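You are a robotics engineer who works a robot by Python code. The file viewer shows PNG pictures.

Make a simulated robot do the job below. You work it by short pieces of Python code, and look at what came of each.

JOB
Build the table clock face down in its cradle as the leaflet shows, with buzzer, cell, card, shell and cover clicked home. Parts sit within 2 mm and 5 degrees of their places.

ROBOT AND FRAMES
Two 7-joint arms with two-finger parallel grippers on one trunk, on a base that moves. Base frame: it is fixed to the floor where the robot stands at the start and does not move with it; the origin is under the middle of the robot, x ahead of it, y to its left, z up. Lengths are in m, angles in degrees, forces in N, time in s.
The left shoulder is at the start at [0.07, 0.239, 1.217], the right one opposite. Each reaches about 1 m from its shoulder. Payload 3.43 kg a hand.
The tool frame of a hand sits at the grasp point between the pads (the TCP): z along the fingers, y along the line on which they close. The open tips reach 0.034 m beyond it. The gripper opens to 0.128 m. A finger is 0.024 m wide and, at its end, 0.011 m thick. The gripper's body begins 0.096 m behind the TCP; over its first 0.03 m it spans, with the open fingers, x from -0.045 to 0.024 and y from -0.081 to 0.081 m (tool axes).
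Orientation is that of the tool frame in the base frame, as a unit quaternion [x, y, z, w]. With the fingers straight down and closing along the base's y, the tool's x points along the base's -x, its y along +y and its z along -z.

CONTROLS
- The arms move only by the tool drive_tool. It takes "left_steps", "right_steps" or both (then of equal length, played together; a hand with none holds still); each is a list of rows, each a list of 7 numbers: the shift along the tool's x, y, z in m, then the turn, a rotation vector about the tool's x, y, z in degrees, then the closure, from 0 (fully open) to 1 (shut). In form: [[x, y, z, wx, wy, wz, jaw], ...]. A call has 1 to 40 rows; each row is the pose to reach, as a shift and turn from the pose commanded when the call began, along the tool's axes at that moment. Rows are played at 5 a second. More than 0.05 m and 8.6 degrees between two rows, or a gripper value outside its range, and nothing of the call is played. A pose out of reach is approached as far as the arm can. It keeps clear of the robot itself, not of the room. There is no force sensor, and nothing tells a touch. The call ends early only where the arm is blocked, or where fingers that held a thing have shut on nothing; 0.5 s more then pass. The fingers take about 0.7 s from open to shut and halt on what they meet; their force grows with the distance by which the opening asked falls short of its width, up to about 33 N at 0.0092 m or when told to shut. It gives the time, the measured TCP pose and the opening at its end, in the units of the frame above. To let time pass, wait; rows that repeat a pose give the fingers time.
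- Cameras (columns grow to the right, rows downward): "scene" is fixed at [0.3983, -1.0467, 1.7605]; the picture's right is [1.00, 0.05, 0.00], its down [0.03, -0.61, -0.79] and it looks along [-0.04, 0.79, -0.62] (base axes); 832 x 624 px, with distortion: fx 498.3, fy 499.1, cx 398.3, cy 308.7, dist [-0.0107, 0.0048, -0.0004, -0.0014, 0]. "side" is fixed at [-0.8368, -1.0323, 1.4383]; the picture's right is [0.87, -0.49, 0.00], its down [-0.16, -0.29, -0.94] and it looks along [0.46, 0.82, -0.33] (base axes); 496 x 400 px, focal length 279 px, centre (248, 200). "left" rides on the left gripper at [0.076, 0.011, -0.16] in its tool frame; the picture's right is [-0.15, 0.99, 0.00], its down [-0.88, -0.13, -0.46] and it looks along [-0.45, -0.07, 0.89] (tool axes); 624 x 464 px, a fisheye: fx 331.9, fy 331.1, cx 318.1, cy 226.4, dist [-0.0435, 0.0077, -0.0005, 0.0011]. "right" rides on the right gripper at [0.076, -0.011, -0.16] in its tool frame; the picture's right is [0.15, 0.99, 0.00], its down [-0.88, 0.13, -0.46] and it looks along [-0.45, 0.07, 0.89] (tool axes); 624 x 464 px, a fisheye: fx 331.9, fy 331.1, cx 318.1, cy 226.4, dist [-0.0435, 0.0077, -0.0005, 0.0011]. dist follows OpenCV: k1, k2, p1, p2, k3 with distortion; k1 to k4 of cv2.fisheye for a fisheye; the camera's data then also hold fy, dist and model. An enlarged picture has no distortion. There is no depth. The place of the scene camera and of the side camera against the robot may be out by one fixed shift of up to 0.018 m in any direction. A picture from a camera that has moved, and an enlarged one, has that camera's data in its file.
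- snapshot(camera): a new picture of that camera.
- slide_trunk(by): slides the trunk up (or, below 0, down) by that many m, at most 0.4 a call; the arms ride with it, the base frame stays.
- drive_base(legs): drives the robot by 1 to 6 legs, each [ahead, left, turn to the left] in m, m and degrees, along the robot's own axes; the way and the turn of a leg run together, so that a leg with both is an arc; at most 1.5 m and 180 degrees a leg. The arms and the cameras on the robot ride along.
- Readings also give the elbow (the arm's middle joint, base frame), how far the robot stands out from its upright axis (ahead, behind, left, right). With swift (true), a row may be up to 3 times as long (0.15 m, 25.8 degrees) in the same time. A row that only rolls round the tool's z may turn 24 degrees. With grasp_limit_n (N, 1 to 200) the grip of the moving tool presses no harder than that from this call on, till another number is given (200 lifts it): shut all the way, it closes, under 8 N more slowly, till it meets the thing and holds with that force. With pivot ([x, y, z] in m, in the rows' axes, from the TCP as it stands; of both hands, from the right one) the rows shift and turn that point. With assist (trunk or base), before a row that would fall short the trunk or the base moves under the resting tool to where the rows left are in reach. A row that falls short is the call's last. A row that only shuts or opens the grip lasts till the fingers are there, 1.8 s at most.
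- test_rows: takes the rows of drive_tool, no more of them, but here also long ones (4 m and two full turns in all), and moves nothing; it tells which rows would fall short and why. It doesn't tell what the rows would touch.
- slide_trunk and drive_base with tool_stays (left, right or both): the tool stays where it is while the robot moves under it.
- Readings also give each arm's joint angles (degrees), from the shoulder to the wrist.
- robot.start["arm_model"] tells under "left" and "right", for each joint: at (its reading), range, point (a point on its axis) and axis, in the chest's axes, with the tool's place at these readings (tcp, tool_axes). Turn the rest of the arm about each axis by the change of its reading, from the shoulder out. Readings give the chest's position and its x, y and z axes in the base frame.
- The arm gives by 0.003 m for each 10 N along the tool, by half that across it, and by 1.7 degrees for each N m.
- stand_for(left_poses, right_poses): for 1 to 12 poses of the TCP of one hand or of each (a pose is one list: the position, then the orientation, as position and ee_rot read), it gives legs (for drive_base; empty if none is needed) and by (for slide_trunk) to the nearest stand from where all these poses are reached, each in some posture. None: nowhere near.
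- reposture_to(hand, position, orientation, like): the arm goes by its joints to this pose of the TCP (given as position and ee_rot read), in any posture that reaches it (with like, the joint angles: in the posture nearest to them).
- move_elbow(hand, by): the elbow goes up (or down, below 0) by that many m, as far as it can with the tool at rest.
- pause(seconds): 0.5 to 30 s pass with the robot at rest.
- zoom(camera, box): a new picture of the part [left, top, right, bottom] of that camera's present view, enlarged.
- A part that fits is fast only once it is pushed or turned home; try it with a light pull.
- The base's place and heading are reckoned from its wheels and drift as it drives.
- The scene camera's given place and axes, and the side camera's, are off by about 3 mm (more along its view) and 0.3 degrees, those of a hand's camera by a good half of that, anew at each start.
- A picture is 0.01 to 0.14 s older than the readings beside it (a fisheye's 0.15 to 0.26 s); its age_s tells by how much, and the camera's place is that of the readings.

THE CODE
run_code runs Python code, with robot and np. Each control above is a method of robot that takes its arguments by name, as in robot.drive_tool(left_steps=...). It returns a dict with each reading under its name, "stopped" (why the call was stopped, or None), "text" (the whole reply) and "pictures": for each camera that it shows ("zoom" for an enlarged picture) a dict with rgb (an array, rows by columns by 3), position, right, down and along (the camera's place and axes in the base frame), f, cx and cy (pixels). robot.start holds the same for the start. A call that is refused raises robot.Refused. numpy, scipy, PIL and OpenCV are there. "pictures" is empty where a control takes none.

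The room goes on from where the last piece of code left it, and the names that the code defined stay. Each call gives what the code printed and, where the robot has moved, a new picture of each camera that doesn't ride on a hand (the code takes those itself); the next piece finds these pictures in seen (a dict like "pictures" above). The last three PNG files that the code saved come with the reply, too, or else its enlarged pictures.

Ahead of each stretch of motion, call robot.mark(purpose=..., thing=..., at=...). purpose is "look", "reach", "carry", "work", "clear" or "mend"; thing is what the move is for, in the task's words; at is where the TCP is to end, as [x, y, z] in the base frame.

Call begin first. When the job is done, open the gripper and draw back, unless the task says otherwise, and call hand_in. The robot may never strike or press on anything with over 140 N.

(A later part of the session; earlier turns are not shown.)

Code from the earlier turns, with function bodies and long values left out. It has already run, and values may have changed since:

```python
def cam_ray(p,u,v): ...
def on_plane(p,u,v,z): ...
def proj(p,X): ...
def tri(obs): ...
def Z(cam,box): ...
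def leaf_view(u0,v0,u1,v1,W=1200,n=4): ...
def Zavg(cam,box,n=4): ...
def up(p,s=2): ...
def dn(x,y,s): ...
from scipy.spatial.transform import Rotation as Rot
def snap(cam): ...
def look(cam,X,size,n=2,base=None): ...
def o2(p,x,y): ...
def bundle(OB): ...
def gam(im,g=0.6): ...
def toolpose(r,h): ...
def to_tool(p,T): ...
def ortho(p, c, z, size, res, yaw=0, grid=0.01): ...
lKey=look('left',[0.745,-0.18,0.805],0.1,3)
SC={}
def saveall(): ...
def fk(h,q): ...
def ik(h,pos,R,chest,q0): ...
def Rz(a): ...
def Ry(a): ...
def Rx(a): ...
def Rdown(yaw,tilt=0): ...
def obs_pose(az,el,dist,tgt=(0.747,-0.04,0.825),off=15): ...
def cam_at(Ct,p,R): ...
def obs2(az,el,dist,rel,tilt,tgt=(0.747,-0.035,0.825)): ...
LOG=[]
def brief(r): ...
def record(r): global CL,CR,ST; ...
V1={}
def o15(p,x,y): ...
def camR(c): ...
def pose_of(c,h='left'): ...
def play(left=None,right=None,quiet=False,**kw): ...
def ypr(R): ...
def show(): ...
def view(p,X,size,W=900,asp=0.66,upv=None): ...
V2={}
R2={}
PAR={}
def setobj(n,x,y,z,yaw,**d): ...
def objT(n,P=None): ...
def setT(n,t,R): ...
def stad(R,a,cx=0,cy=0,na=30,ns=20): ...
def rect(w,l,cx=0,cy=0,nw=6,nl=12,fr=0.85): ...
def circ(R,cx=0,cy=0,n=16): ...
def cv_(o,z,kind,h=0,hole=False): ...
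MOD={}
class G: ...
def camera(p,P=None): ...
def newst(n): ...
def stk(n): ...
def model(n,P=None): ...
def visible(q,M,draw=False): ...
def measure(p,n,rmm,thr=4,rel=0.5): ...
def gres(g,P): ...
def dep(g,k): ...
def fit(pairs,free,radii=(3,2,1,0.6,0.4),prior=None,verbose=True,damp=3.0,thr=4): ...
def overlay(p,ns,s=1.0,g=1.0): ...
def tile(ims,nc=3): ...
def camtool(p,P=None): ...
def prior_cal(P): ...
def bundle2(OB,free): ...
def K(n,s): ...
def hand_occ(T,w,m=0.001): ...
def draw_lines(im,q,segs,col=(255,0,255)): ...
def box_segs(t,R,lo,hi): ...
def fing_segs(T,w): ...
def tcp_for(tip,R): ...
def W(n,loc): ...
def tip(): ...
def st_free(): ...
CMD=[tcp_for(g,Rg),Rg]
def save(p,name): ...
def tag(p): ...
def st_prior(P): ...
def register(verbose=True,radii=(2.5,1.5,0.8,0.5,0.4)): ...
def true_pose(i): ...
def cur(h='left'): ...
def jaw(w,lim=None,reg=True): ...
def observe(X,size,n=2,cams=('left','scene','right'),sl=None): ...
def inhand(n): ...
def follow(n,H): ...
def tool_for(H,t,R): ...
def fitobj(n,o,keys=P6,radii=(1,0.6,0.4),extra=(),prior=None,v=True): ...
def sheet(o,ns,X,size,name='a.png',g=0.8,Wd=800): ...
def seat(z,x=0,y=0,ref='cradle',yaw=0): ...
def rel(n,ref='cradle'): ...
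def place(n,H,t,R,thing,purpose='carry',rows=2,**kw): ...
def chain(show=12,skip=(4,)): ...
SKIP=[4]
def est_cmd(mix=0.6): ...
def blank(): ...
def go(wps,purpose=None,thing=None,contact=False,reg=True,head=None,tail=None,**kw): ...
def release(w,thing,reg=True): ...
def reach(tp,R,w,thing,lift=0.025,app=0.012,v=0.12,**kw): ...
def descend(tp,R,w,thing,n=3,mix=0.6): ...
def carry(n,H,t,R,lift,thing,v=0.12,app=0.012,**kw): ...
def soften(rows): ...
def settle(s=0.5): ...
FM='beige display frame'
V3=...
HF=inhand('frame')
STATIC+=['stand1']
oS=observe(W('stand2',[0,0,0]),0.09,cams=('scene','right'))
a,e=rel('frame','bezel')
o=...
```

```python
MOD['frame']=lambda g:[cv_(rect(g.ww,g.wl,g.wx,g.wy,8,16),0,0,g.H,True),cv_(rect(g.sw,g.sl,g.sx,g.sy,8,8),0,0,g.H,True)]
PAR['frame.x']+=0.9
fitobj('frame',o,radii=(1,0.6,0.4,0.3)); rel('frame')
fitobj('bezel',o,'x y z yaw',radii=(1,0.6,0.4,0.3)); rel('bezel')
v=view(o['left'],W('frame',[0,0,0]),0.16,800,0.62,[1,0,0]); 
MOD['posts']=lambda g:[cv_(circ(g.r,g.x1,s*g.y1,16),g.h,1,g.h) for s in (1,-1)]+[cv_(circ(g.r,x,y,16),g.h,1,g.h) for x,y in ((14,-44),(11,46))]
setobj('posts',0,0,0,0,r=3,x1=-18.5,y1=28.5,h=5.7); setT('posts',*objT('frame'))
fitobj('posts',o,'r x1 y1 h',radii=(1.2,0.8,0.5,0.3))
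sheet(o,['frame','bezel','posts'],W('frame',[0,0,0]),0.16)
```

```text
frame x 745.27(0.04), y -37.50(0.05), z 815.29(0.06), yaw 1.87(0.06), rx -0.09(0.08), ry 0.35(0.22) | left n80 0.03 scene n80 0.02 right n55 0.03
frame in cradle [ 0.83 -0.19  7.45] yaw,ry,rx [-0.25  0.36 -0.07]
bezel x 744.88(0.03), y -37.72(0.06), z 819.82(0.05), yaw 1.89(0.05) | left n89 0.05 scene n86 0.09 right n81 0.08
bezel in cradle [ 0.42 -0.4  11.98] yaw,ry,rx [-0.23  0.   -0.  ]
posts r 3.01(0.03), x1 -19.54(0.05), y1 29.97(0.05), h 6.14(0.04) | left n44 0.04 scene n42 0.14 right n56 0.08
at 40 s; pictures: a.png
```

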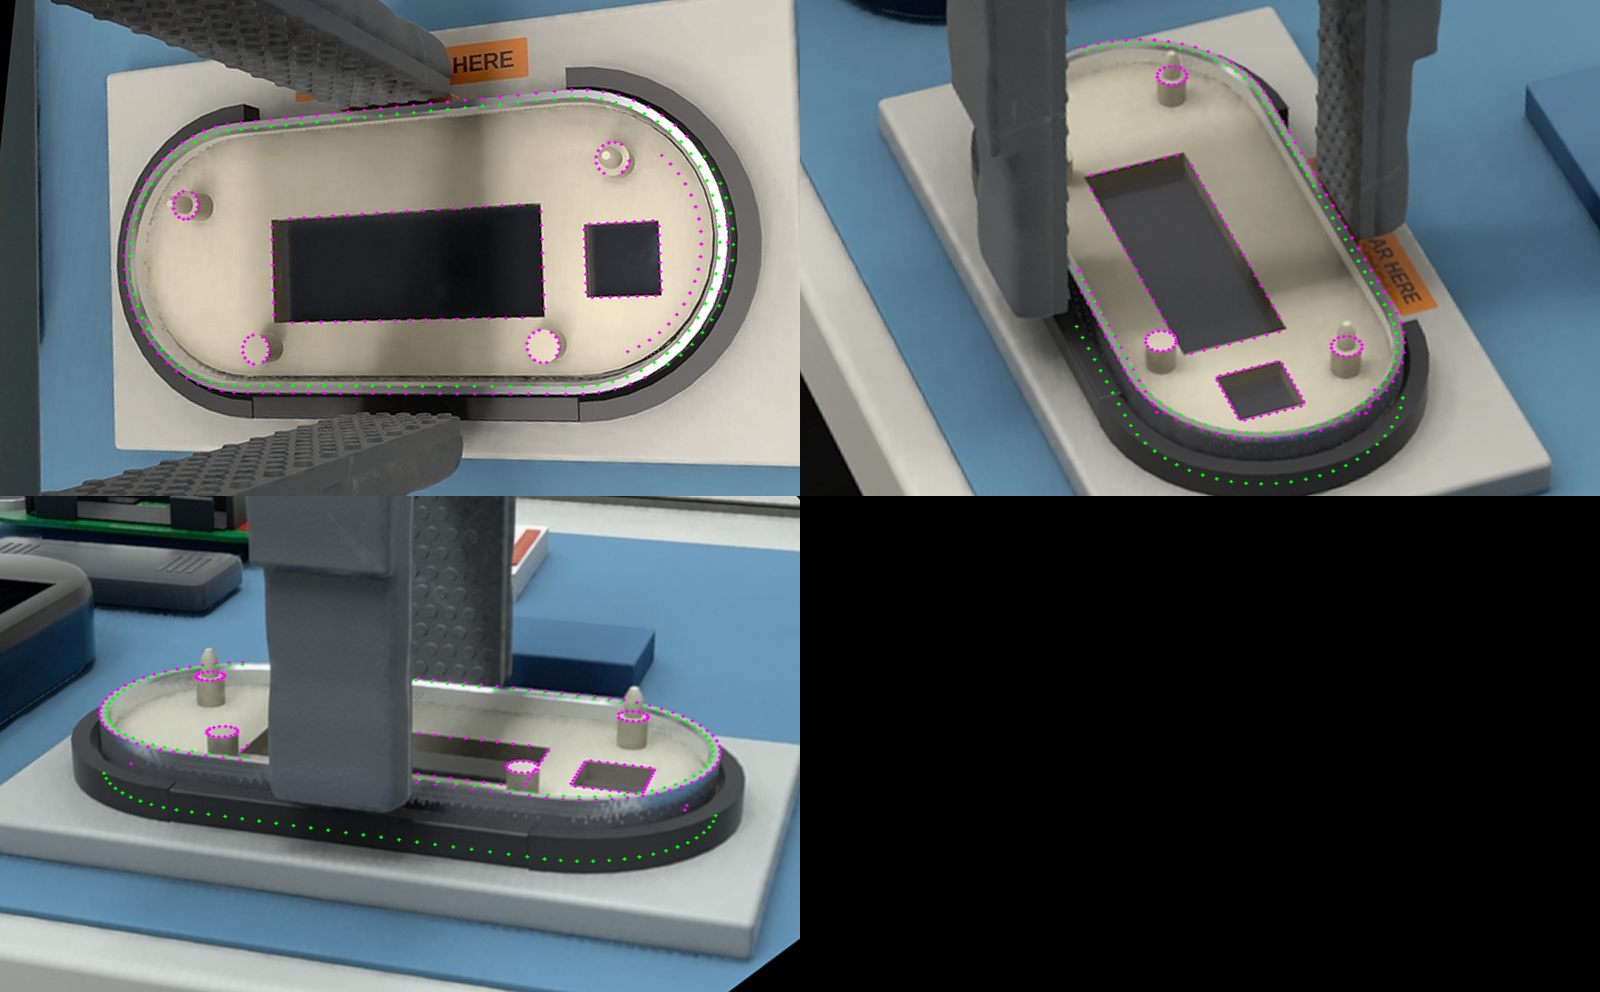

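```python
for k in ('rx','ry'): PAR['frame.'+k]=0.
DP='display'
def unmoved(n,o,tol=0.2):
    g=measure(o['scene'],n,0.6); e=np.median(np.abs(gres(g,PAR))) if g else 9; nv=visible(camera(o['scene']),model(n))[0].sum()
    print('check',n,round(e,2),len(g['I']) if g else 0,nv); return e<tol and len(g['I'])>0.6*nv
Rg=Rdown(180+PAR['disp.yaw'])
r=reach(W('disp',[2,0,6]),Rg,0.070,DP); SKIP.append(len(LOG))
o=observe(W('frame',[0,0,0]),0.15,cams=('scene','right')); fitobj('frame',o,'x y z yaw',radii=(1,0.6,0.4)); rel('frame'); fitobj('bezel',o,'x y yaw',radii=(0.7,0.5,0.4)); rel('bezel')
o=observe(W('disp',[0,0,0]),0.09)
if unmoved('disp',o):
    r=descend(W('disp',[2,0,-3.6]),Rg,0.065,DP,mix=1); SKIP.append(len(LOG)); H=inhand('disp')
    o=observe(W('disp',[0,0,0]),0.09)
    if unmoved('disp',o):
        STATIC.remove('disp'); jaw(0,10); o=observe(W('disp',[0,0,0]),0.09); fitobj('disp',o); HD=inhand('disp')
chain(3,SKIP); sheet(o,['disp'],W('disp',[0,0,0]),0.11,Wd=600)
```

```text
t 43.0 rows 14 w 0.0705 j [71.5, 51.3, -79.8, 83.6, -101.0, 84.4, -28.3]
true tip [ 0.9251 -0.0056  0.8153] ypr [95.32  0.17  0.11] | true-reported [-0.86 -1.7   1.99] [ 0.02  0.03 -0.03] | true-aim [ 0.15 -0.11  0.33] [ 0.11  0.17 -0.16]
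frame x 745.27(0.06), y -37.45(0.07), z 815.31(0.06), yaw 1.92(0.08) | scene n80 0.03 right n78 0.05
frame in cradle [ 0.82 -0.15  7.47] yaw,ry,rx [-0.2  0.  -0. ]
bezel x 744.83(0.03), y -37.63(0.05), yaw 1.85(0.07) | scene n120 0.07 right n99 0.11
bezel in cradle [ 0.38 -0.31 11.98] yaw,ry,rx [-0.27  0.   -0.  ]
check disp 0.09 47 57
t 44.2 rows 3 w 0.0644 j [70.6, 51.3, -80.0, 83.7, -101.7, 83.3, -28.0]
true tip [ 0.9241 -0.0053  0.8056] ypr [95.31 -0.19  0.12] | true-reported [-0.52 -1.64  1.14] [ 0.05 -0.11 -0.06] | true-aim [-0.86  0.19  0.28] [ 0.12 -0.19 -0.18]
in hand disp [-1.74 -0.85 30.68] [-179.82    0.1     0.2 ]
check disp 0.09 45 55
t 45.2 w 0.0564
true tip [ 0.9243 -0.0055  0.8066] ypr [95.15 -0.37  0.01] | true-reported [-0.93 -0.38  2.11] [ 0.03 -0.4  -0.26] | true-aim [-0.68  0.04  1.21] [ 0.01 -0.37 -0.34]
disp x 924.04(0.05), y -4.10(0.08), z 809.39(0.12), yaw -84.67(0.15), rx 0.03(0.25), ry -0.05(0.30) | left n60 0.02 scene n41 0.04 right n8 0.32
in hand disp [-1.4   0.11 31.2 ] [-179.82   -0.05    0.32]
29 43.0 [-0.02 -0.2   0.18  0.02  0.19 -0.14] [-0.697, 0.243]
30 44.2 [-0.81  0.23  0.06  0.11 -0.14 -0.16] [-0.697, 0.243]
31 45.2 [-0.63  0.06  1.01  0.   -0.33 -0.32] [-0.697, 0.243]
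at 45 s; pictures: scene, side, a.png
```

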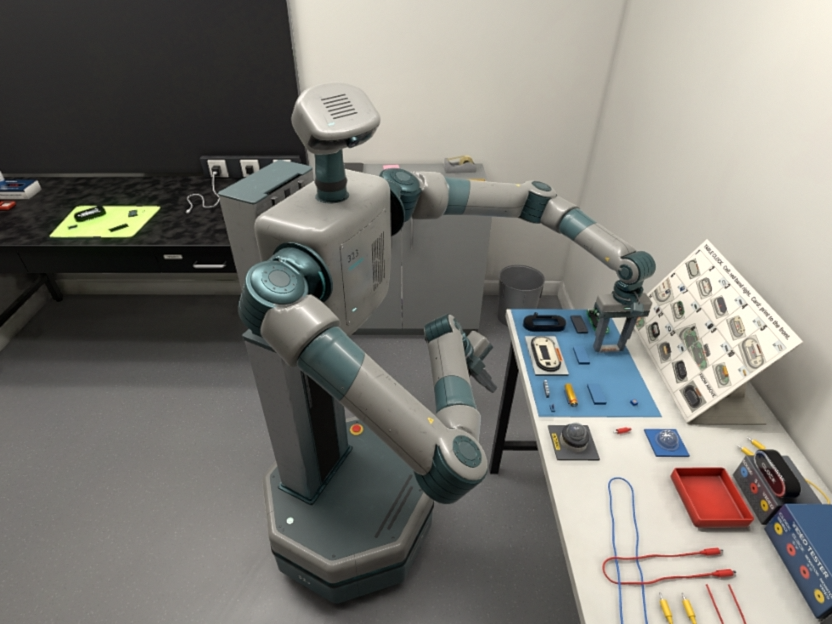

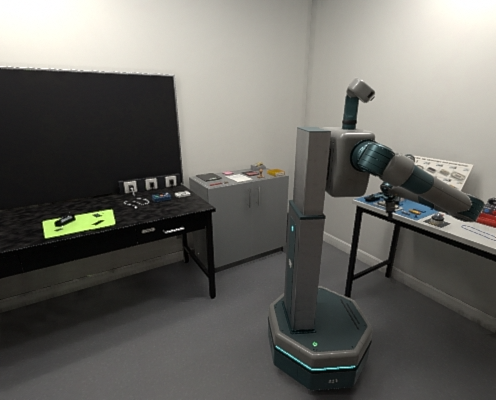

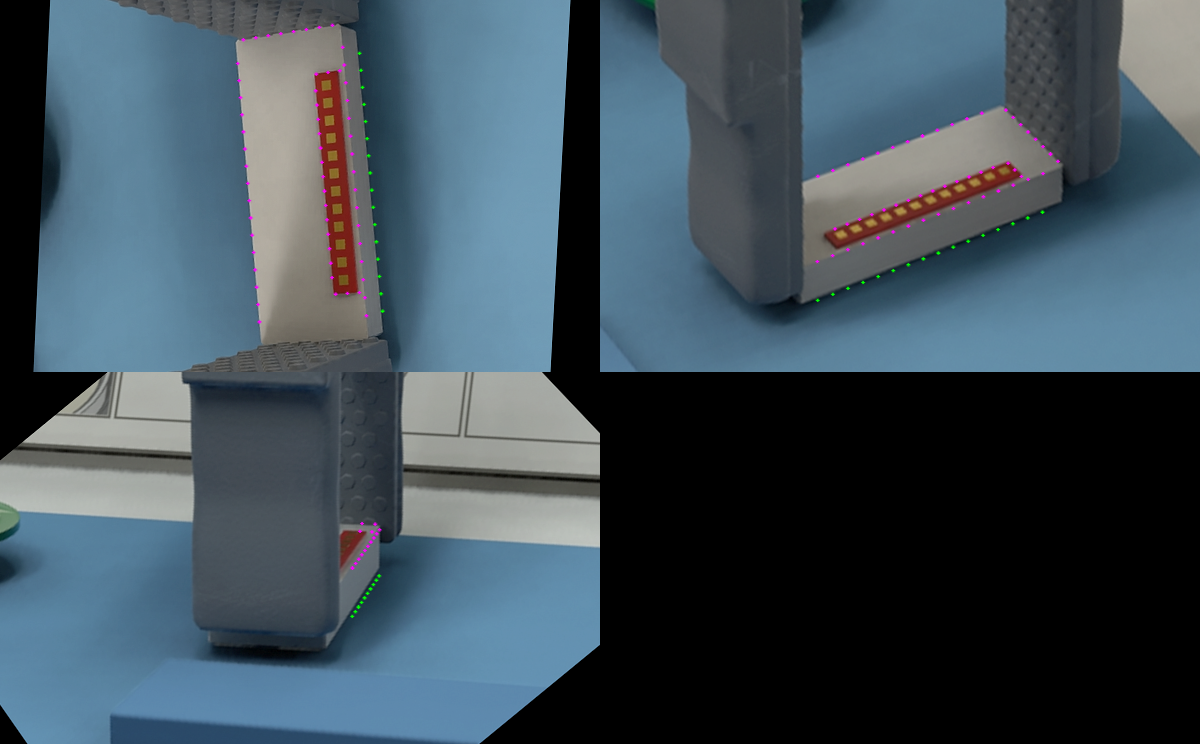

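```python
STATIC+=['frame']
r=carry('disp',HD,*seat(9.1+2,-3.5,0,ref='frame'),0.03,DP,app=0.02,reg=False,w=38); SKIP.append(len(LOG)); settle(); follow('disp',HD)
o=observe(W('disp',[0,0,-5]),0.10); fitobj('disp',o,radii=(0.6,0.4,0.3)); HD=inhand('disp'); rel('disp','frame'); chain(2,SKIP)
sheet(o,['disp','frame'],W('disp',[0,0,-5]),0.12)
```

```text
t 49.6 rows 19 w 0.0564 j [64.2, 56.5, -76.4, 119.5, -106.1, 90.1, 87.6]
t 50.1 w 0.0564
true tip [ 0.7429 -0.0369  0.824 ] ypr [-178.27    0.48    0.44] | true-reported [ 0.67 -0.75  1.11] [0.19 0.27 0.02] | true-aim [-0.26  0.46  0.43] [ 0.11  0.53 -0.  ]
disp x 741.74(0.03), y -36.97(0.06), z 827.20(0.04), yaw 1.87(0.08), rx 0.19(0.10), ry -0.04(0.14) | left n52 0.01 scene n15 0.02 right n47 0.03
in hand disp [-1.17 -0.03 30.85] [-179.86    0.49    0.26]
disp in frame [-3.5   0.6  11.88] yaw,ry,rx [-0.04 -0.04  0.19]
32 49.6 [-1.17  1.17 -0.57 -0.08  0.16 -0.07] [-0.697, 0.243]
33 50.1 [-0.4   0.6   0.34  0.1   0.41 -0.06] [-0.697, 0.243]
at 50 s; pictures: scene, side, a.png
```

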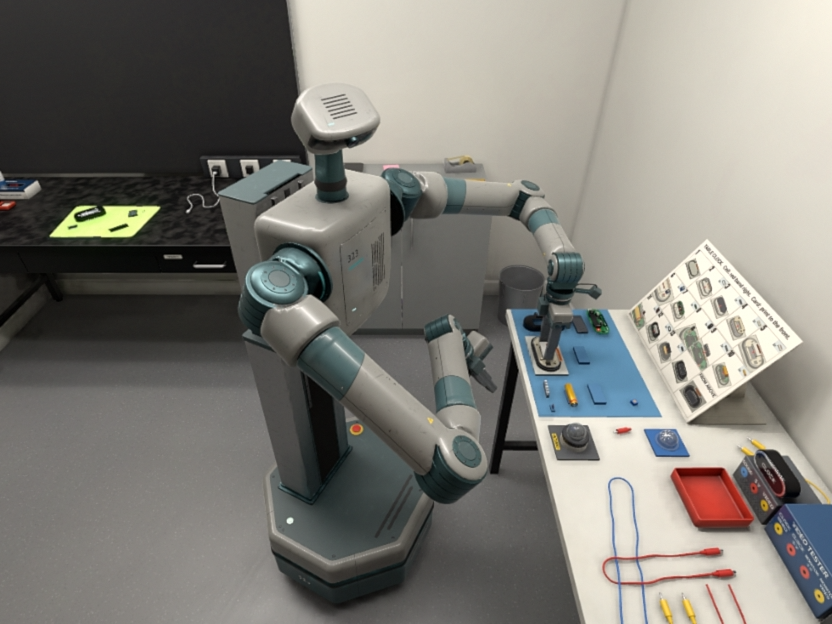

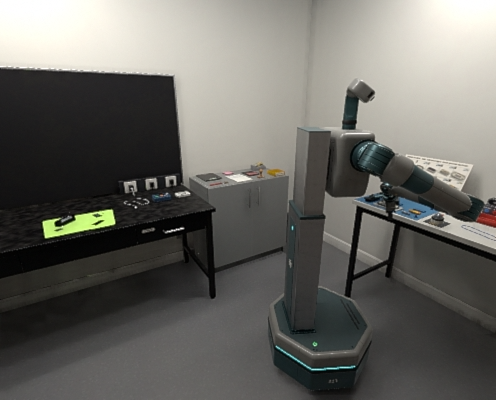

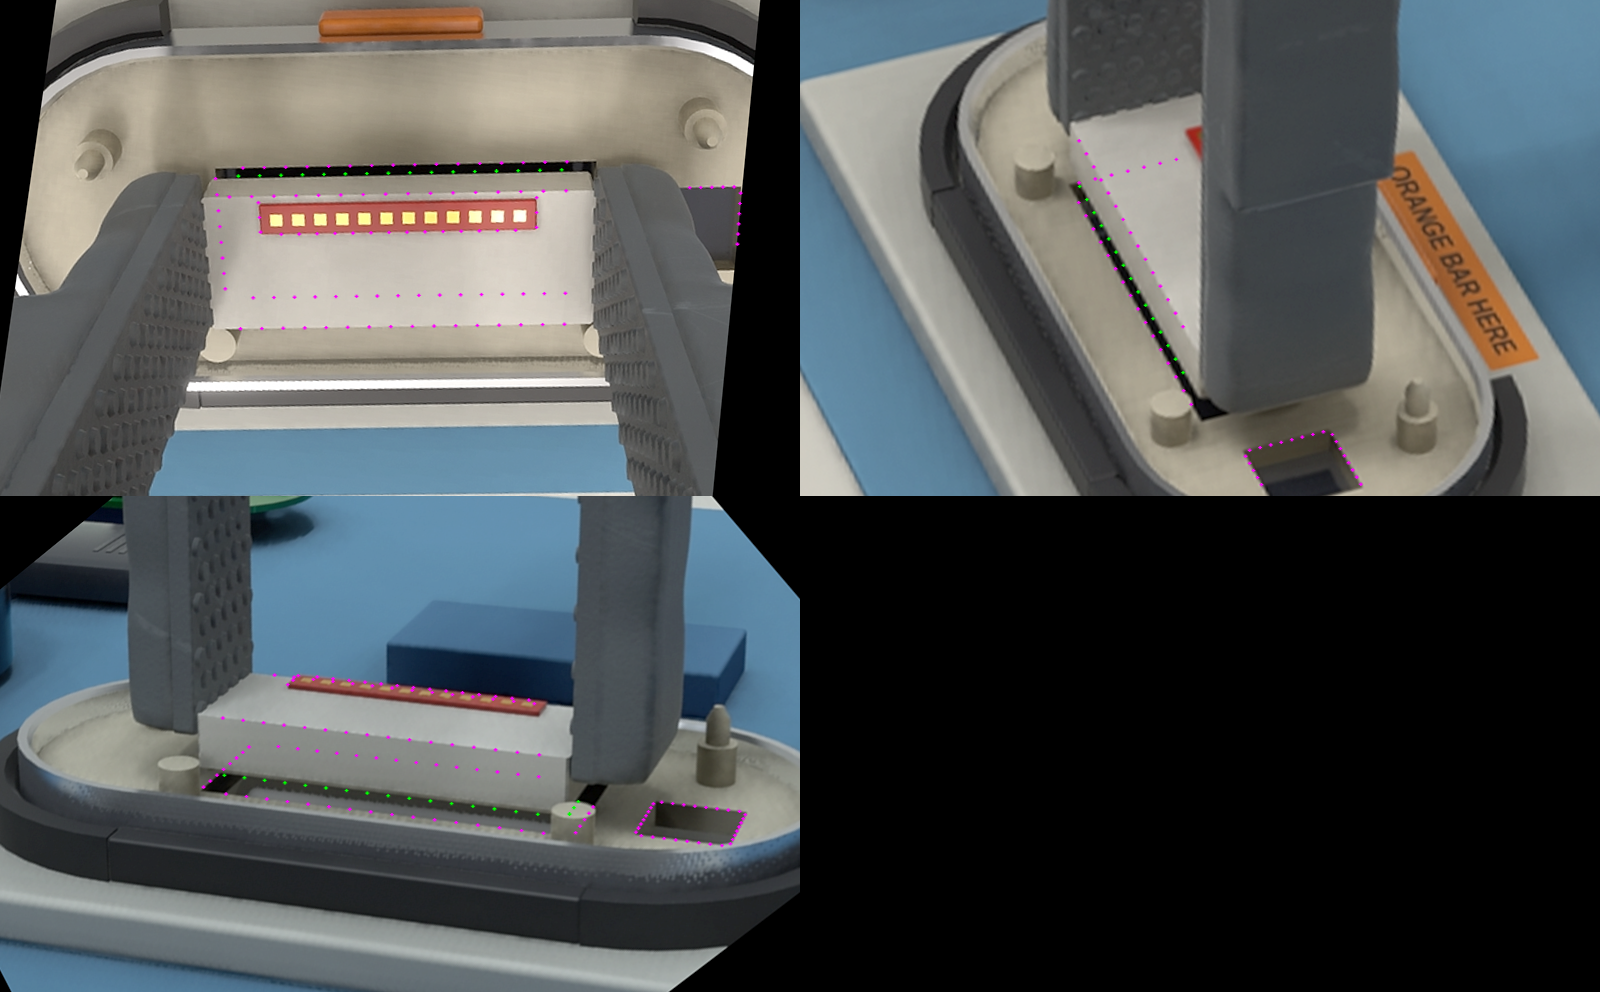

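```python
def est_cmd(mix=0.6):
    p,R=cur(); pc,Rc=chain(0,SKIP); Rm=R@Rot.from_rotvec(mix*Rot.from_matrix(R.T@Rc).as_rotvec()).as_matrix()
    tp=(1-mix)*(p+R@[0,0,.034])+mix*(pc+Rc@[0,0,.034]+np.array([-0.00015,0,0])); CMD[:]=[tp-Rm@[0,0,.034],Rm]
est_cmd(0.4)
r=place('disp',HD,*seat(5.2,-3.5,0,ref='frame'),DP,rows=5,contact=True); SKIP.append(len(LOG))
o=observe(W('disp',[0,0,-5]),0.10); fitobj('disp',o,radii=(0.6,0.4,0.3)); H=inhand('disp'); a,e=rel('disp','frame'); chain(1,SKIP)
if a[2]<6.8 and abs(e[1])<2 and abs(e[2])<1.5:
    release(0.0615,DP); o=observe(W('disp',[0,0,-5]),0.10); setT('disp',*seat(5.1,-3.5,0,ref='frame')); fitobj('disp',o,radii=(0.8,0.5,0.3)); rel('disp','frame')
sheet(o,['disp'],W('disp',[0,0,-5]),0.12,Wd=600)
```

```text
t 51.4 rows 5 w 0.0564 j [63.6, 56.4, -76.6, 119.0, -106.8, 89.5, 87.4]
true tip [ 0.7434 -0.0372  0.8187] ypr [-178.28    0.54    0.44] | true-reported [-0.4  -2.11  0.83] [ 0.07  0.32 -0.  ] | true-aim [0.48 0.33 1.33] [ 0.19  0.04 -0.05]
disp x 742.29(0.03), y -37.34(0.06), z 821.98(0.04), yaw 1.89(0.08), rx 0.17(0.10), ry 0.03(0.15) | left n60 0.02 scene n19 0.33 right n52 0.04
in hand disp [-1.14  0.06 30.72] [-179.83    0.47    0.28]
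disp in frame [-2.97  0.21  6.67] yaw,ry,rx [-0.02  0.02  0.17]
34 51.4 [ 0.15  0.69  1.54  0.25  0.25 -0.08] [-0.697, 0.243]
t 51.8 w 0.0612
true tip [ 0.7434 -0.037   0.8177] ypr [-178.26    0.53    0.47] | true-reported [-0.52 -1.5   0.02] [0.13 0.24 0.  ] | true-aim [0.53 0.56 0.32] [ 0.23  0.03 -0.04]
disp x 742.24(0.03), y -37.03(0.04), z 820.31(0.03), yaw 1.86(0.08), rx 0.02(0.09), ry -0.18(0.14) | left n62 0.01 scene n25 0.05 right n56 0.04
disp in frame [-3.01  0.52  5.  ] yaw,ry,rx [-0.05 -0.18  0.02]
at 52 s; pictures: scene, side, a.png
```

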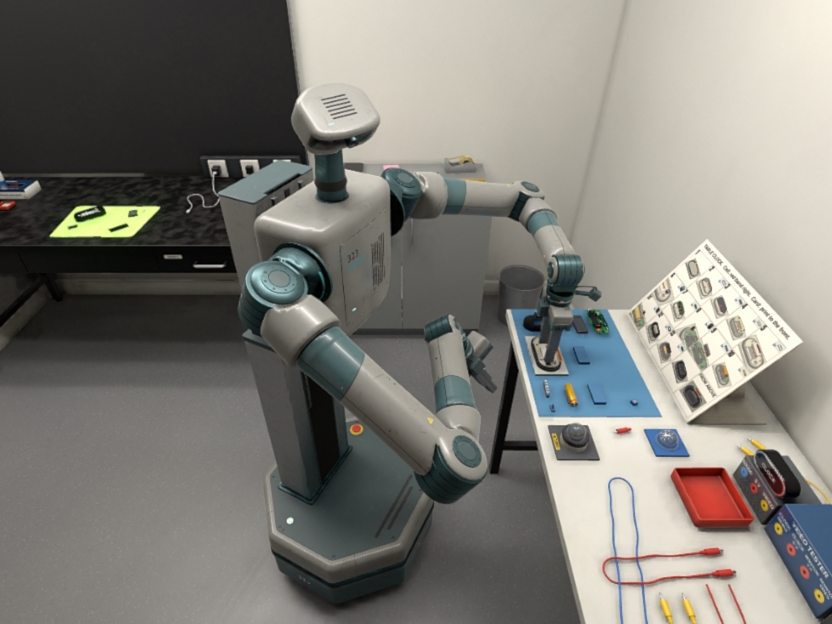

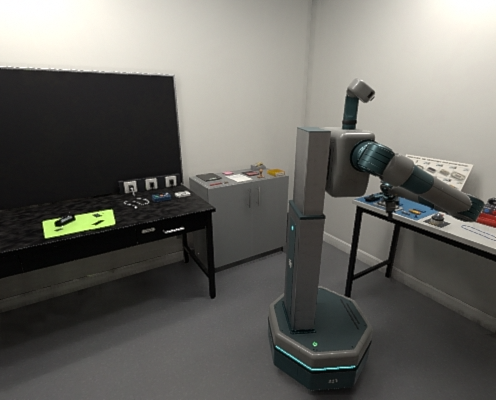

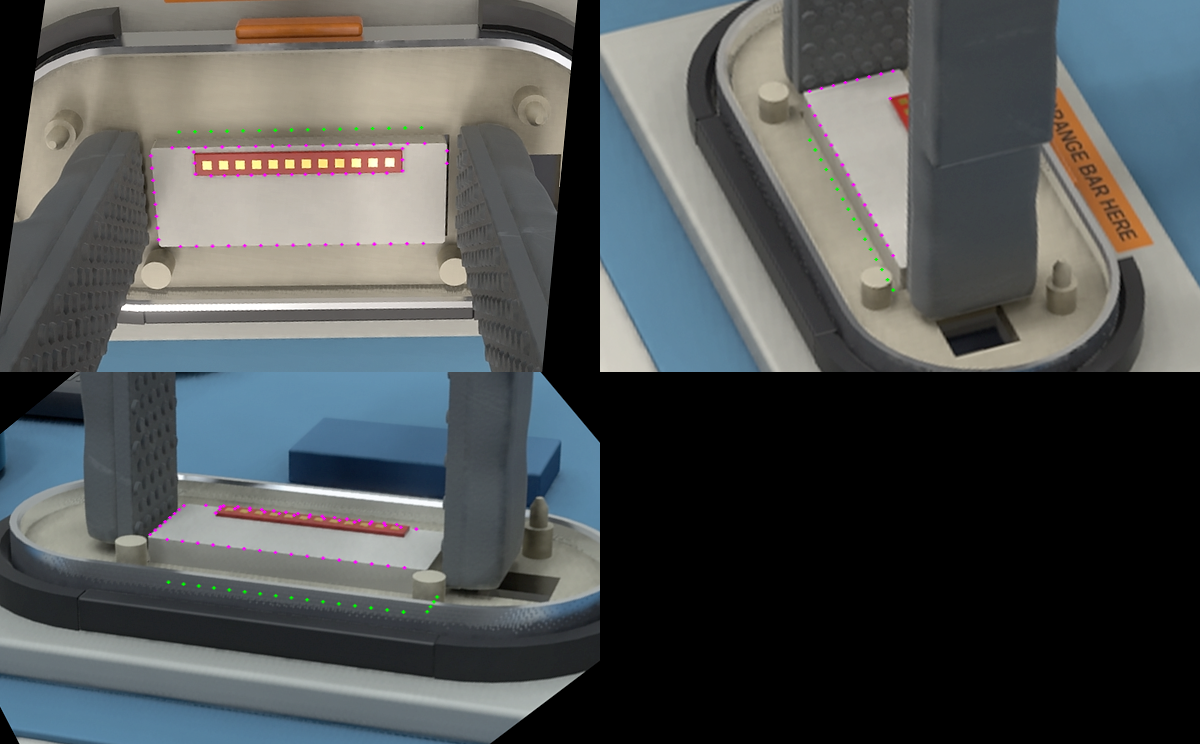

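```python
CB='blue sensor'
oS=observe(W('stand2',[0,0,0]),0.09); fitobj('stand2',oS,'x y z yaw w l',radii=(1,0.6,0.4))
STATIC+=['cstand','stand2']; STATIC.remove('frame')
Rg=Rdown(180+PAR['cube.yaw'])
r=reach(W('cube',[1.2,0,6]),Rg,0.026,CB,lift=0.028); SKIP.append(len(LOG))
o=observe(W('frame',[0,0,0]),0.13); 
MOD['frame']=lambda g:[cv_(rect(g.sw,g.sl,g.sx,g.sy,8,8),0,0,g.H,True)]+[cv_(circ(3,x,y,16),6.05,1,6) for x,y in ((-19.5,30),(-19.5,-30),(14,-44),(11,46))]
fitobj('frame',o,'x y z yaw',radii=(1,0.6,0.4)); rel('frame'); fitobj('bezel',o,'x y yaw',radii=(0.7,0.5,0.4)); rel('bezel'); fitobj('disp',o,radii=(0.7,0.5,0.4)); rel('disp')
sheet(o,['frame','disp'],W('frame',[0,0,0]),0.15,'b.png',Wd=600)
o=observe(W('cube',[0,0,0]),0.05,cams=('left','scene'))
if unmoved('cube',o):
    r=descend(W('cube',[1.2,0,-3.0]),Rg,0.021,CB,mix=1); SKIP.append(len(LOG)); H=inhand('cube')
    o=observe(W('cube',[0,0,0]),0.05,cams=('left','scene'))
    if unmoved('cube',o) and H[0][2]<0.0322:
        STATIC.remove('cube'); jaw(0,8); o=observe(W('cube',[0,0,0]),0.05,cams=('left','scene')); fitobj('cube',o); HC=inhand('cube')
chain(3,SKIP); sheet(o,['cube'],W('cube',[0,0,0]),0.06,Wd=600)
```

```text
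stand2 x 849.23(0.06), y -175.30(0.07), z 808.74(0.11), yaw 2.12(0.08), w 29.55(0.07), l 64.67(0.20) | left n30 0.01 scene n50 0.01 right n39 0.33
t 55.9 rows 18 w 0.0255 j [72.4, 27.3, -75.3, 65.5, -107.0, 88.8, 82.3]
true tip [ 0.9355 -0.2     0.8158] ypr [-158.17   -0.27   -0.22] | true-reported [-1.93  1.07 -0.29] [ 0.08 -0.11  0.4 ] | true-aim [-0.54  0.64 -0.18] [-0.22 -0.27  0.45]
frame x 745.34(0.06), y -37.27(0.08), z 815.42(0.06), yaw 1.86(0.06) | left - scene n88 0.05 right n87 0.06
frame in cradle [0.9  0.03 7.58] yaw,ry,rx [-0.26  0.   -0.  ]
bezel x 744.83(0.03), y -37.63(0.05), yaw 1.88(0.07) | left n9 0.39 scene n119 0.07 right n99 0.05
bezel in cradle [ 0.38 -0.31 11.98] yaw,ry,rx [-0.24  0.   -0.  ]
disp x 742.19(0.07), y -36.92(0.09), z 820.31(0.06), yaw 1.85(0.18), rx 0.02(0.09), ry -0.20(0.17) | left - scene n38 0.03 right n64 0.02
disp in cradle [-2.23  0.5  12.47] yaw,ry,rx [-0.27 -0.2   0.02]
check cube 0.03 43 45
t 57.0 rows 3 w 0.0222 j [71.8, 27.0, -75.5, 64.8, -107.3, 88.0, 81.9]
true tip [ 0.9356 -0.2     0.8065] ypr [-158.96   -0.1    -0.44] | true-reported [-0.74 -1.05  0.79] [-0.24 -0.06 -0.39] | true-aim [-0.46  0.65 -0.48] [-0.44 -0.1  -0.34]
in hand cube [-1.01  0.8  30.53] [-179.66    0.07   -0.45]
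check cube 0.03 30 30
t 58.2 w 0.0124
true tip [ 0.9342 -0.1988  0.8056] ypr [-158.59    0.01   -0.01] | true-reported [-2.26 -0.16 -0.03] [ 0.09 -0.15 -0.03] | true-aim [-1.86  1.85 -1.37] [-0.01  0.01  0.03]
cube x 934.69(0.16), y -200.99(0.11), z 810.05(0.25), yaw 21.66(1.75), rx 0.18(2.93), ry 0.29(2.80) | left n6 0.06 scene n3 0.02
in hand cube [-0.39  2.24 29.57] [-179.75   -0.19   -0.28]
36 55.9 [-0.55  0.73 -0.35 -0.14 -0.22  0.44] [-0.697, 0.243]
37 57.0 [-0.5   0.55 -0.31 -0.45 -0.12 -0.34] [-0.697, 0.243]
38 58.2 [-1.9   1.75 -1.2  -0.02 -0.01  0.03] [-0.697, 0.243]
at 58 s; pictures: scene, side, b.png, a.png
```

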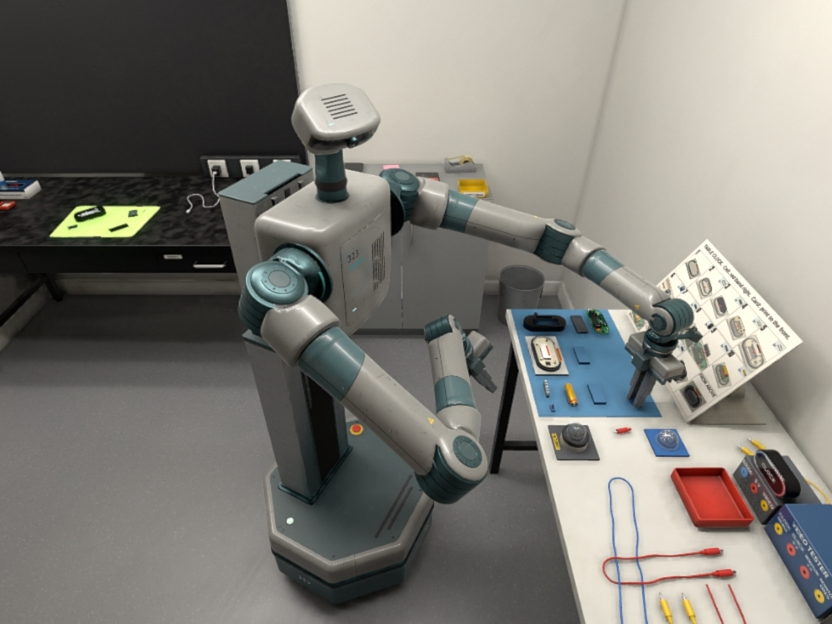

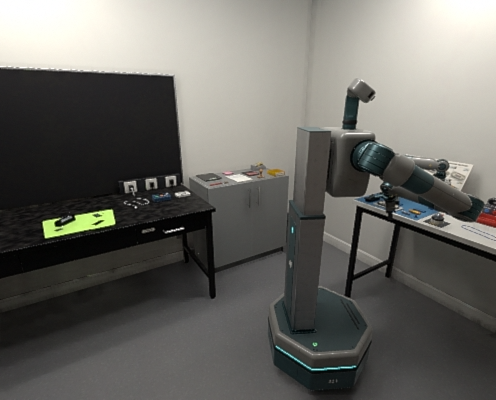

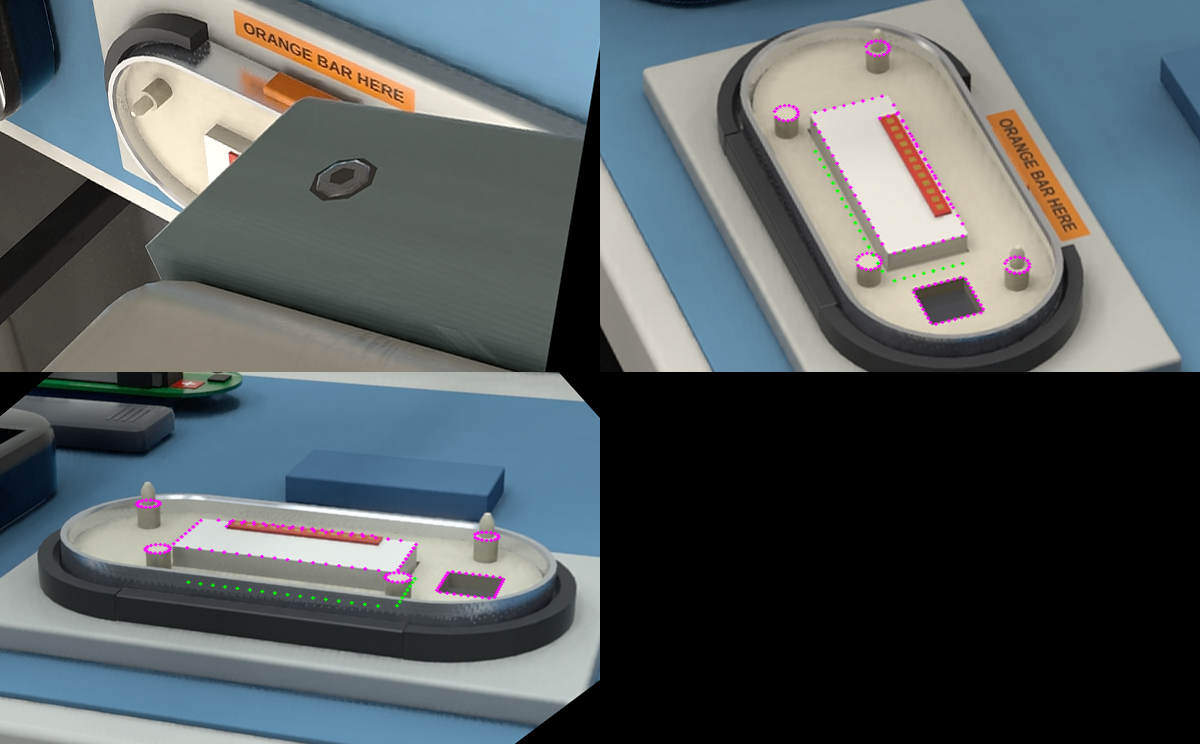

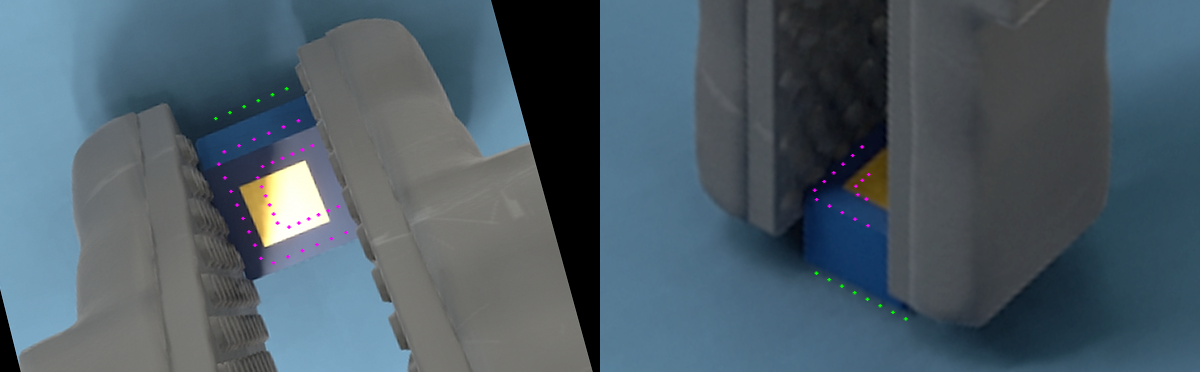

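```python
SKIP.append(len(LOG))
ST0={}
def init_station(off=(0,0,0)):
    n=len(LOG); ks=newst('l%d'%n); d=CMD[0]+CMD[1]@[0,0,.034]+off-tip(); c=dict(CL); c['st']='l%d'%n
    v=camR(camera(c)).T@d*1e3
    for i in range(3): PAR[ks[i]]=v[i]
    ST0[n]=np.r_[v,0,0,0]
def st_prior(P):
    n=len(LOG); r=[]; z=ST0.get(n,np.zeros(6))
    if 'st.l%d.0'%n in P: r+=[(P['st.l%d.%d'%(n,i)]-z[i])/(0.8 if i<3 else 2.5) for i in range(6)]
    if 'st.r%d.0'%n in P: r+=[(P['st.r%d.%d'%(n,i)]-P['st.right.%d'%i])/(1.0 if i<3 else 2.5) for i in range(6)]
    return np.array(r)
RLAST=[None]
_register=register
def register(verbose=True,radii=(1.6,1.1,0.7,0.5,0.4),off=(0,0,0)):
    init_station(off); n=len(LOG)
    if RLAST[0] is not None:   # the resting right camera: start from its last true pose
        ks=newst('r%d'%n); Rb=camR(CR); d=np.r_[Rb.T@(RLAST[0]['position']-CR['position']),Rot.from_matrix(Rb.T@camR(RLAST[0])).as_rotvec()]*1e3
        PAR.update(zip(ks,d))
    pr=_register(verbose,radii); c={k:v for k,v in CR.items() if k!='rgb'}; c['st']='r%d'%n; q=camera(c)
    if RLAST[0] is not None and np.linalg.norm(q['position']-RLAST[0]['position'])>0.0006: print('right cam moved',(q['position']-RLAST[0]['position'])*1e3)
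    RLAST[0]=q; return pr
for i in (5,8,12,17,20,25,28,33,35,36):
    c=dict(LOG[i-1][2]); c['st']='r%d'%i; q=camera(c); print(i,c['position'],q['position'],q['along'])
RLAST[0]=q
register(False)
follow('cube',(np.array([-0.001,0,0.0305]),H[1]))
fit([(o['left'],'cube')],K('cube','x y yaw'),radii=(1.5,1,0.5,0.3)); HC=inhand('cube')
STATIC+=['frame','disp']
r=carry('cube',HC,*seat(10+2.5,-4,-44,ref='frame'),0.036,CB,app=0.018,reg=False); SKIP.append(len(LOG)); settle(); follow('cube',HC)
o=observe(W('cube',[0,0,-5]),0.06); fitobj('cube',o,radii=(0.8,0.5,0.3)); HC=inhand('cube'); rel('cube','frame'); chain(2,SKIP)
sheet(o,['cube','frame'],W('cube',[0,0,-5]),0.08)
```

```text
5 [ 0.4383 -0.148   0.943 ] [ 0.4375 -0.1486  0.9411] [ 0.7663 -0.1447 -0.626 ]
8 [ 0.4383 -0.1482  0.943 ] [ 0.4377 -0.1486  0.9415] [ 0.7656 -0.1448 -0.6268]
12 [ 0.4382 -0.1481  0.943 ] [ 0.4375 -0.1485  0.9412] [ 0.7661 -0.1442 -0.6263]
17 [ 0.4383 -0.1482  0.943 ] [ 0.4377 -0.1488  0.9414] [ 0.7658 -0.144  -0.6268]
20 [ 0.4385 -0.1481  0.9429] [ 0.4377 -0.1488  0.9414] [ 0.7658 -0.1441 -0.6267]
25 [ 0.4384 -0.1482  0.943 ] [ 0.4378 -0.1489  0.9412] [ 0.7662 -0.1439 -0.6262]
28 [ 0.4385 -0.1484  0.9429] [ 0.4378 -0.1489  0.9411] [ 0.766  -0.1437 -0.6265]
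33 [ 0.4383 -0.1482  0.943 ] [ 0.4377 -0.1488  0.9412] [ 0.7663 -0.1439 -0.6262]
35 [ 0.4383 -0.1482  0.943 ] [ 0.438  -0.1487  0.9412] [ 0.7659 -0.1436 -0.6267]
36 [ 0.4383 -0.1484  0.943 ] [ 0.4379 -0.1488  0.9412] [ 0.7661 -0.1435 -0.6265]
true tip [ 0.9342 -0.1988  0.8056] ypr [-158.6    -0.01   -0.  ] | true-reported [-2.28 -0.19 -0.01] [ 0.1  -0.17 -0.04] | true-aim [-1.88  1.82 -1.34] [-0.   -0.01  0.02]
l38/cube n37 0.01
cube.x 932.46(0.02), cube.y -199.54(0.03), cube.yaw 20.86(0.44)
in hand cube [-1.88  0.06 30.5 ] [179.46   0.07  -0.45]
t 61.8 rows 16 w 0.0124 j [65.2, 50.6, -76.5, 116.4, -106.4, 91.3, 91.1]
t 62.3 w 0.0124
true tip [ 0.7457 -0.082   0.8248] ypr [-177.25    0.71   -0.11] | true-reported [-0.58 -0.8  -0.22] [0.12 0.37 0.01] | true-aim [ 1.02 -0.73  0.38] [0.34 0.67 0.35]
cube x 744.05(0.03), y -82.12(0.03), z 828.70(0.05), yaw 2.42(0.42), rx -0.43(0.59), ry 0.03(0.28) | left n37 0.01 scene - right n29 0.02
in hand cube [-1.65  0.03 30.1 ] [179.67   0.64   0.35]
cube in frame [ -2.74 -44.78  13.28] yaw,ry,rx [ 0.56  0.04 -0.43]
39 61.8 [0.87 0.65 0.43 0.22 0.27 0.31] [-0.697, 0.243]
40 62.3 [ 0.41 -0.34  0.07  0.32  0.61  0.32] [-0.697, 0.243]
at 62 s; pictures: scene, side, a.png
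```

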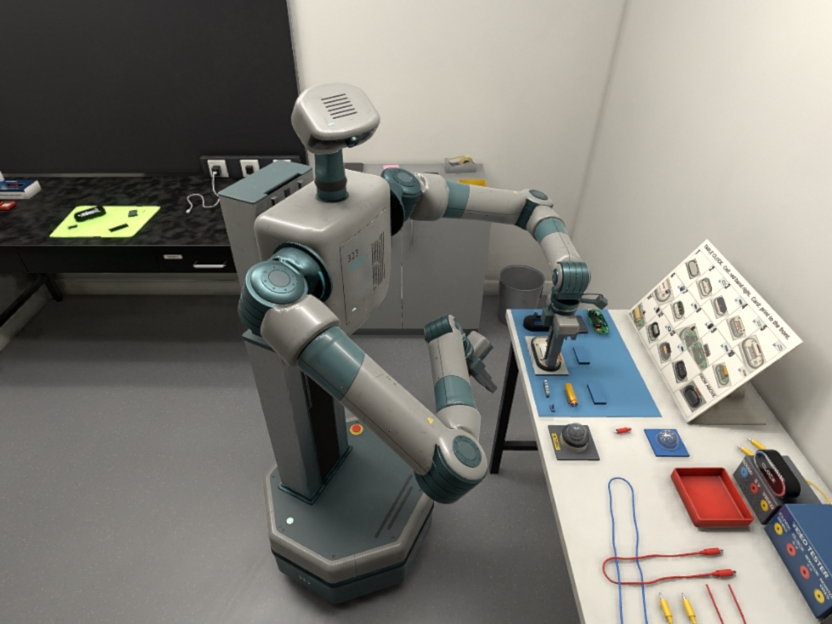

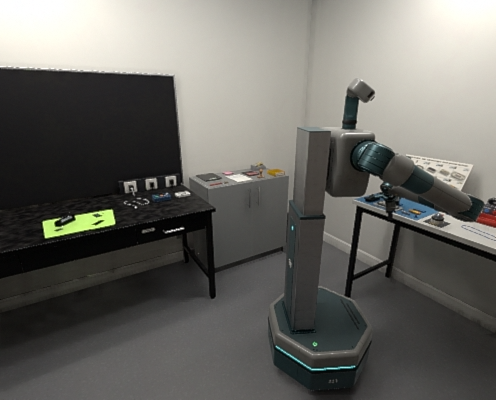

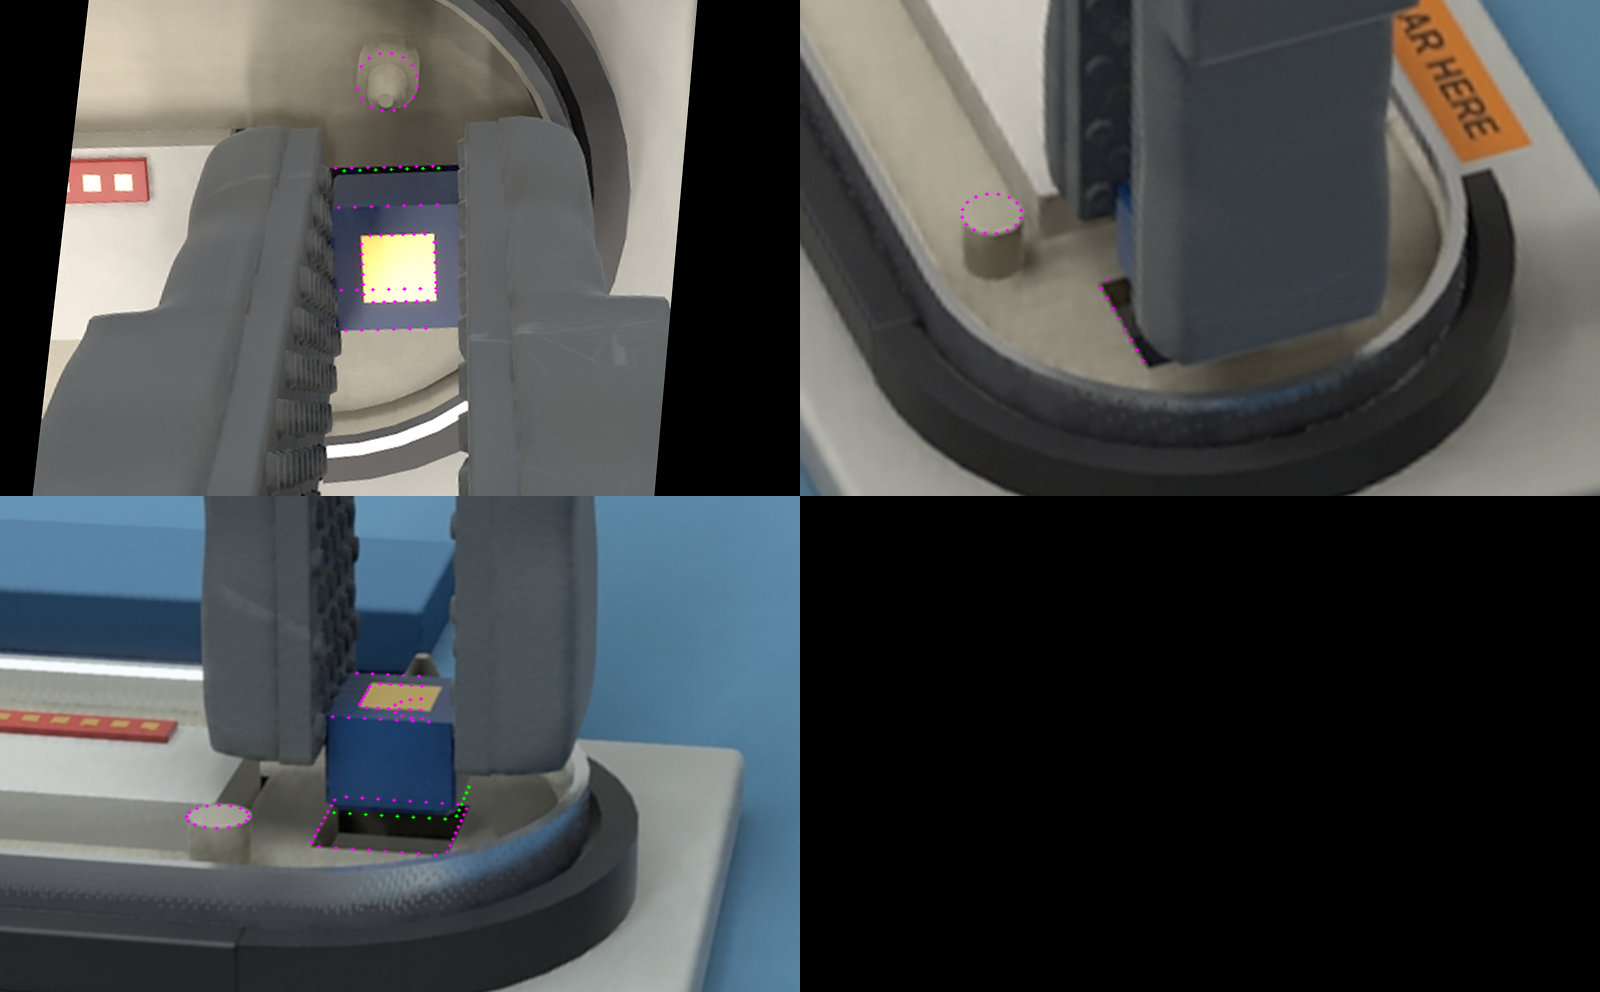

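```python
est_cmd(0.5)
r=place('cube',HC,*seat(9.0,-4,-44,ref='frame'),CB,rows=4,contact=True); SKIP.append(len(LOG))
o=observe(W('cube',[0,0,-5]),0.06); fitobj('cube',o,radii=(0.8,0.5,0.3)); H=inhand('cube'); a,e=rel('cube','frame'); chain(2,SKIP)
sheet(o,['cube','frame'],W('cube',[0,0,-5]),0.07,Wd=700)
```

```text
t 63.4 rows 4 w 0.0124 j [64.9, 50.3, -76.8, 116.1, -106.7, 91.3, 90.6]
true tip [ 0.7444 -0.0822  0.8212] ypr [-177.75    0.6    -0.17] | true-reported [-0.08 -0.63  1.66] [-0.28  0.15 -0.01] | true-aim [-0.02 -0.98  0.67] [-0.5  -0.06  0.06]
cube x 742.59(0.03), y -82.36(0.03), z 824.92(0.05), yaw 1.84(0.43), rx -0.45(0.63), ry 0.10(0.31) | left n38 0.01 scene - right n28 0.02
in hand cube [-1.8   0.06 30.27] [179.59   0.47   0.29]
cube in frame [ -4.21 -44.98   9.5 ] yaw,ry,rx [-0.02  0.12 -0.44]
40 62.3 [ 0.41 -0.34  0.07  0.32  0.61  0.32] [-0.697, 0.243]
41 63.4 [ 0.08 -1.14  0.71 -0.34  0.23  0.22] [-0.697, 0.243]
at 63 s; pictures: scene, side, a.png
```

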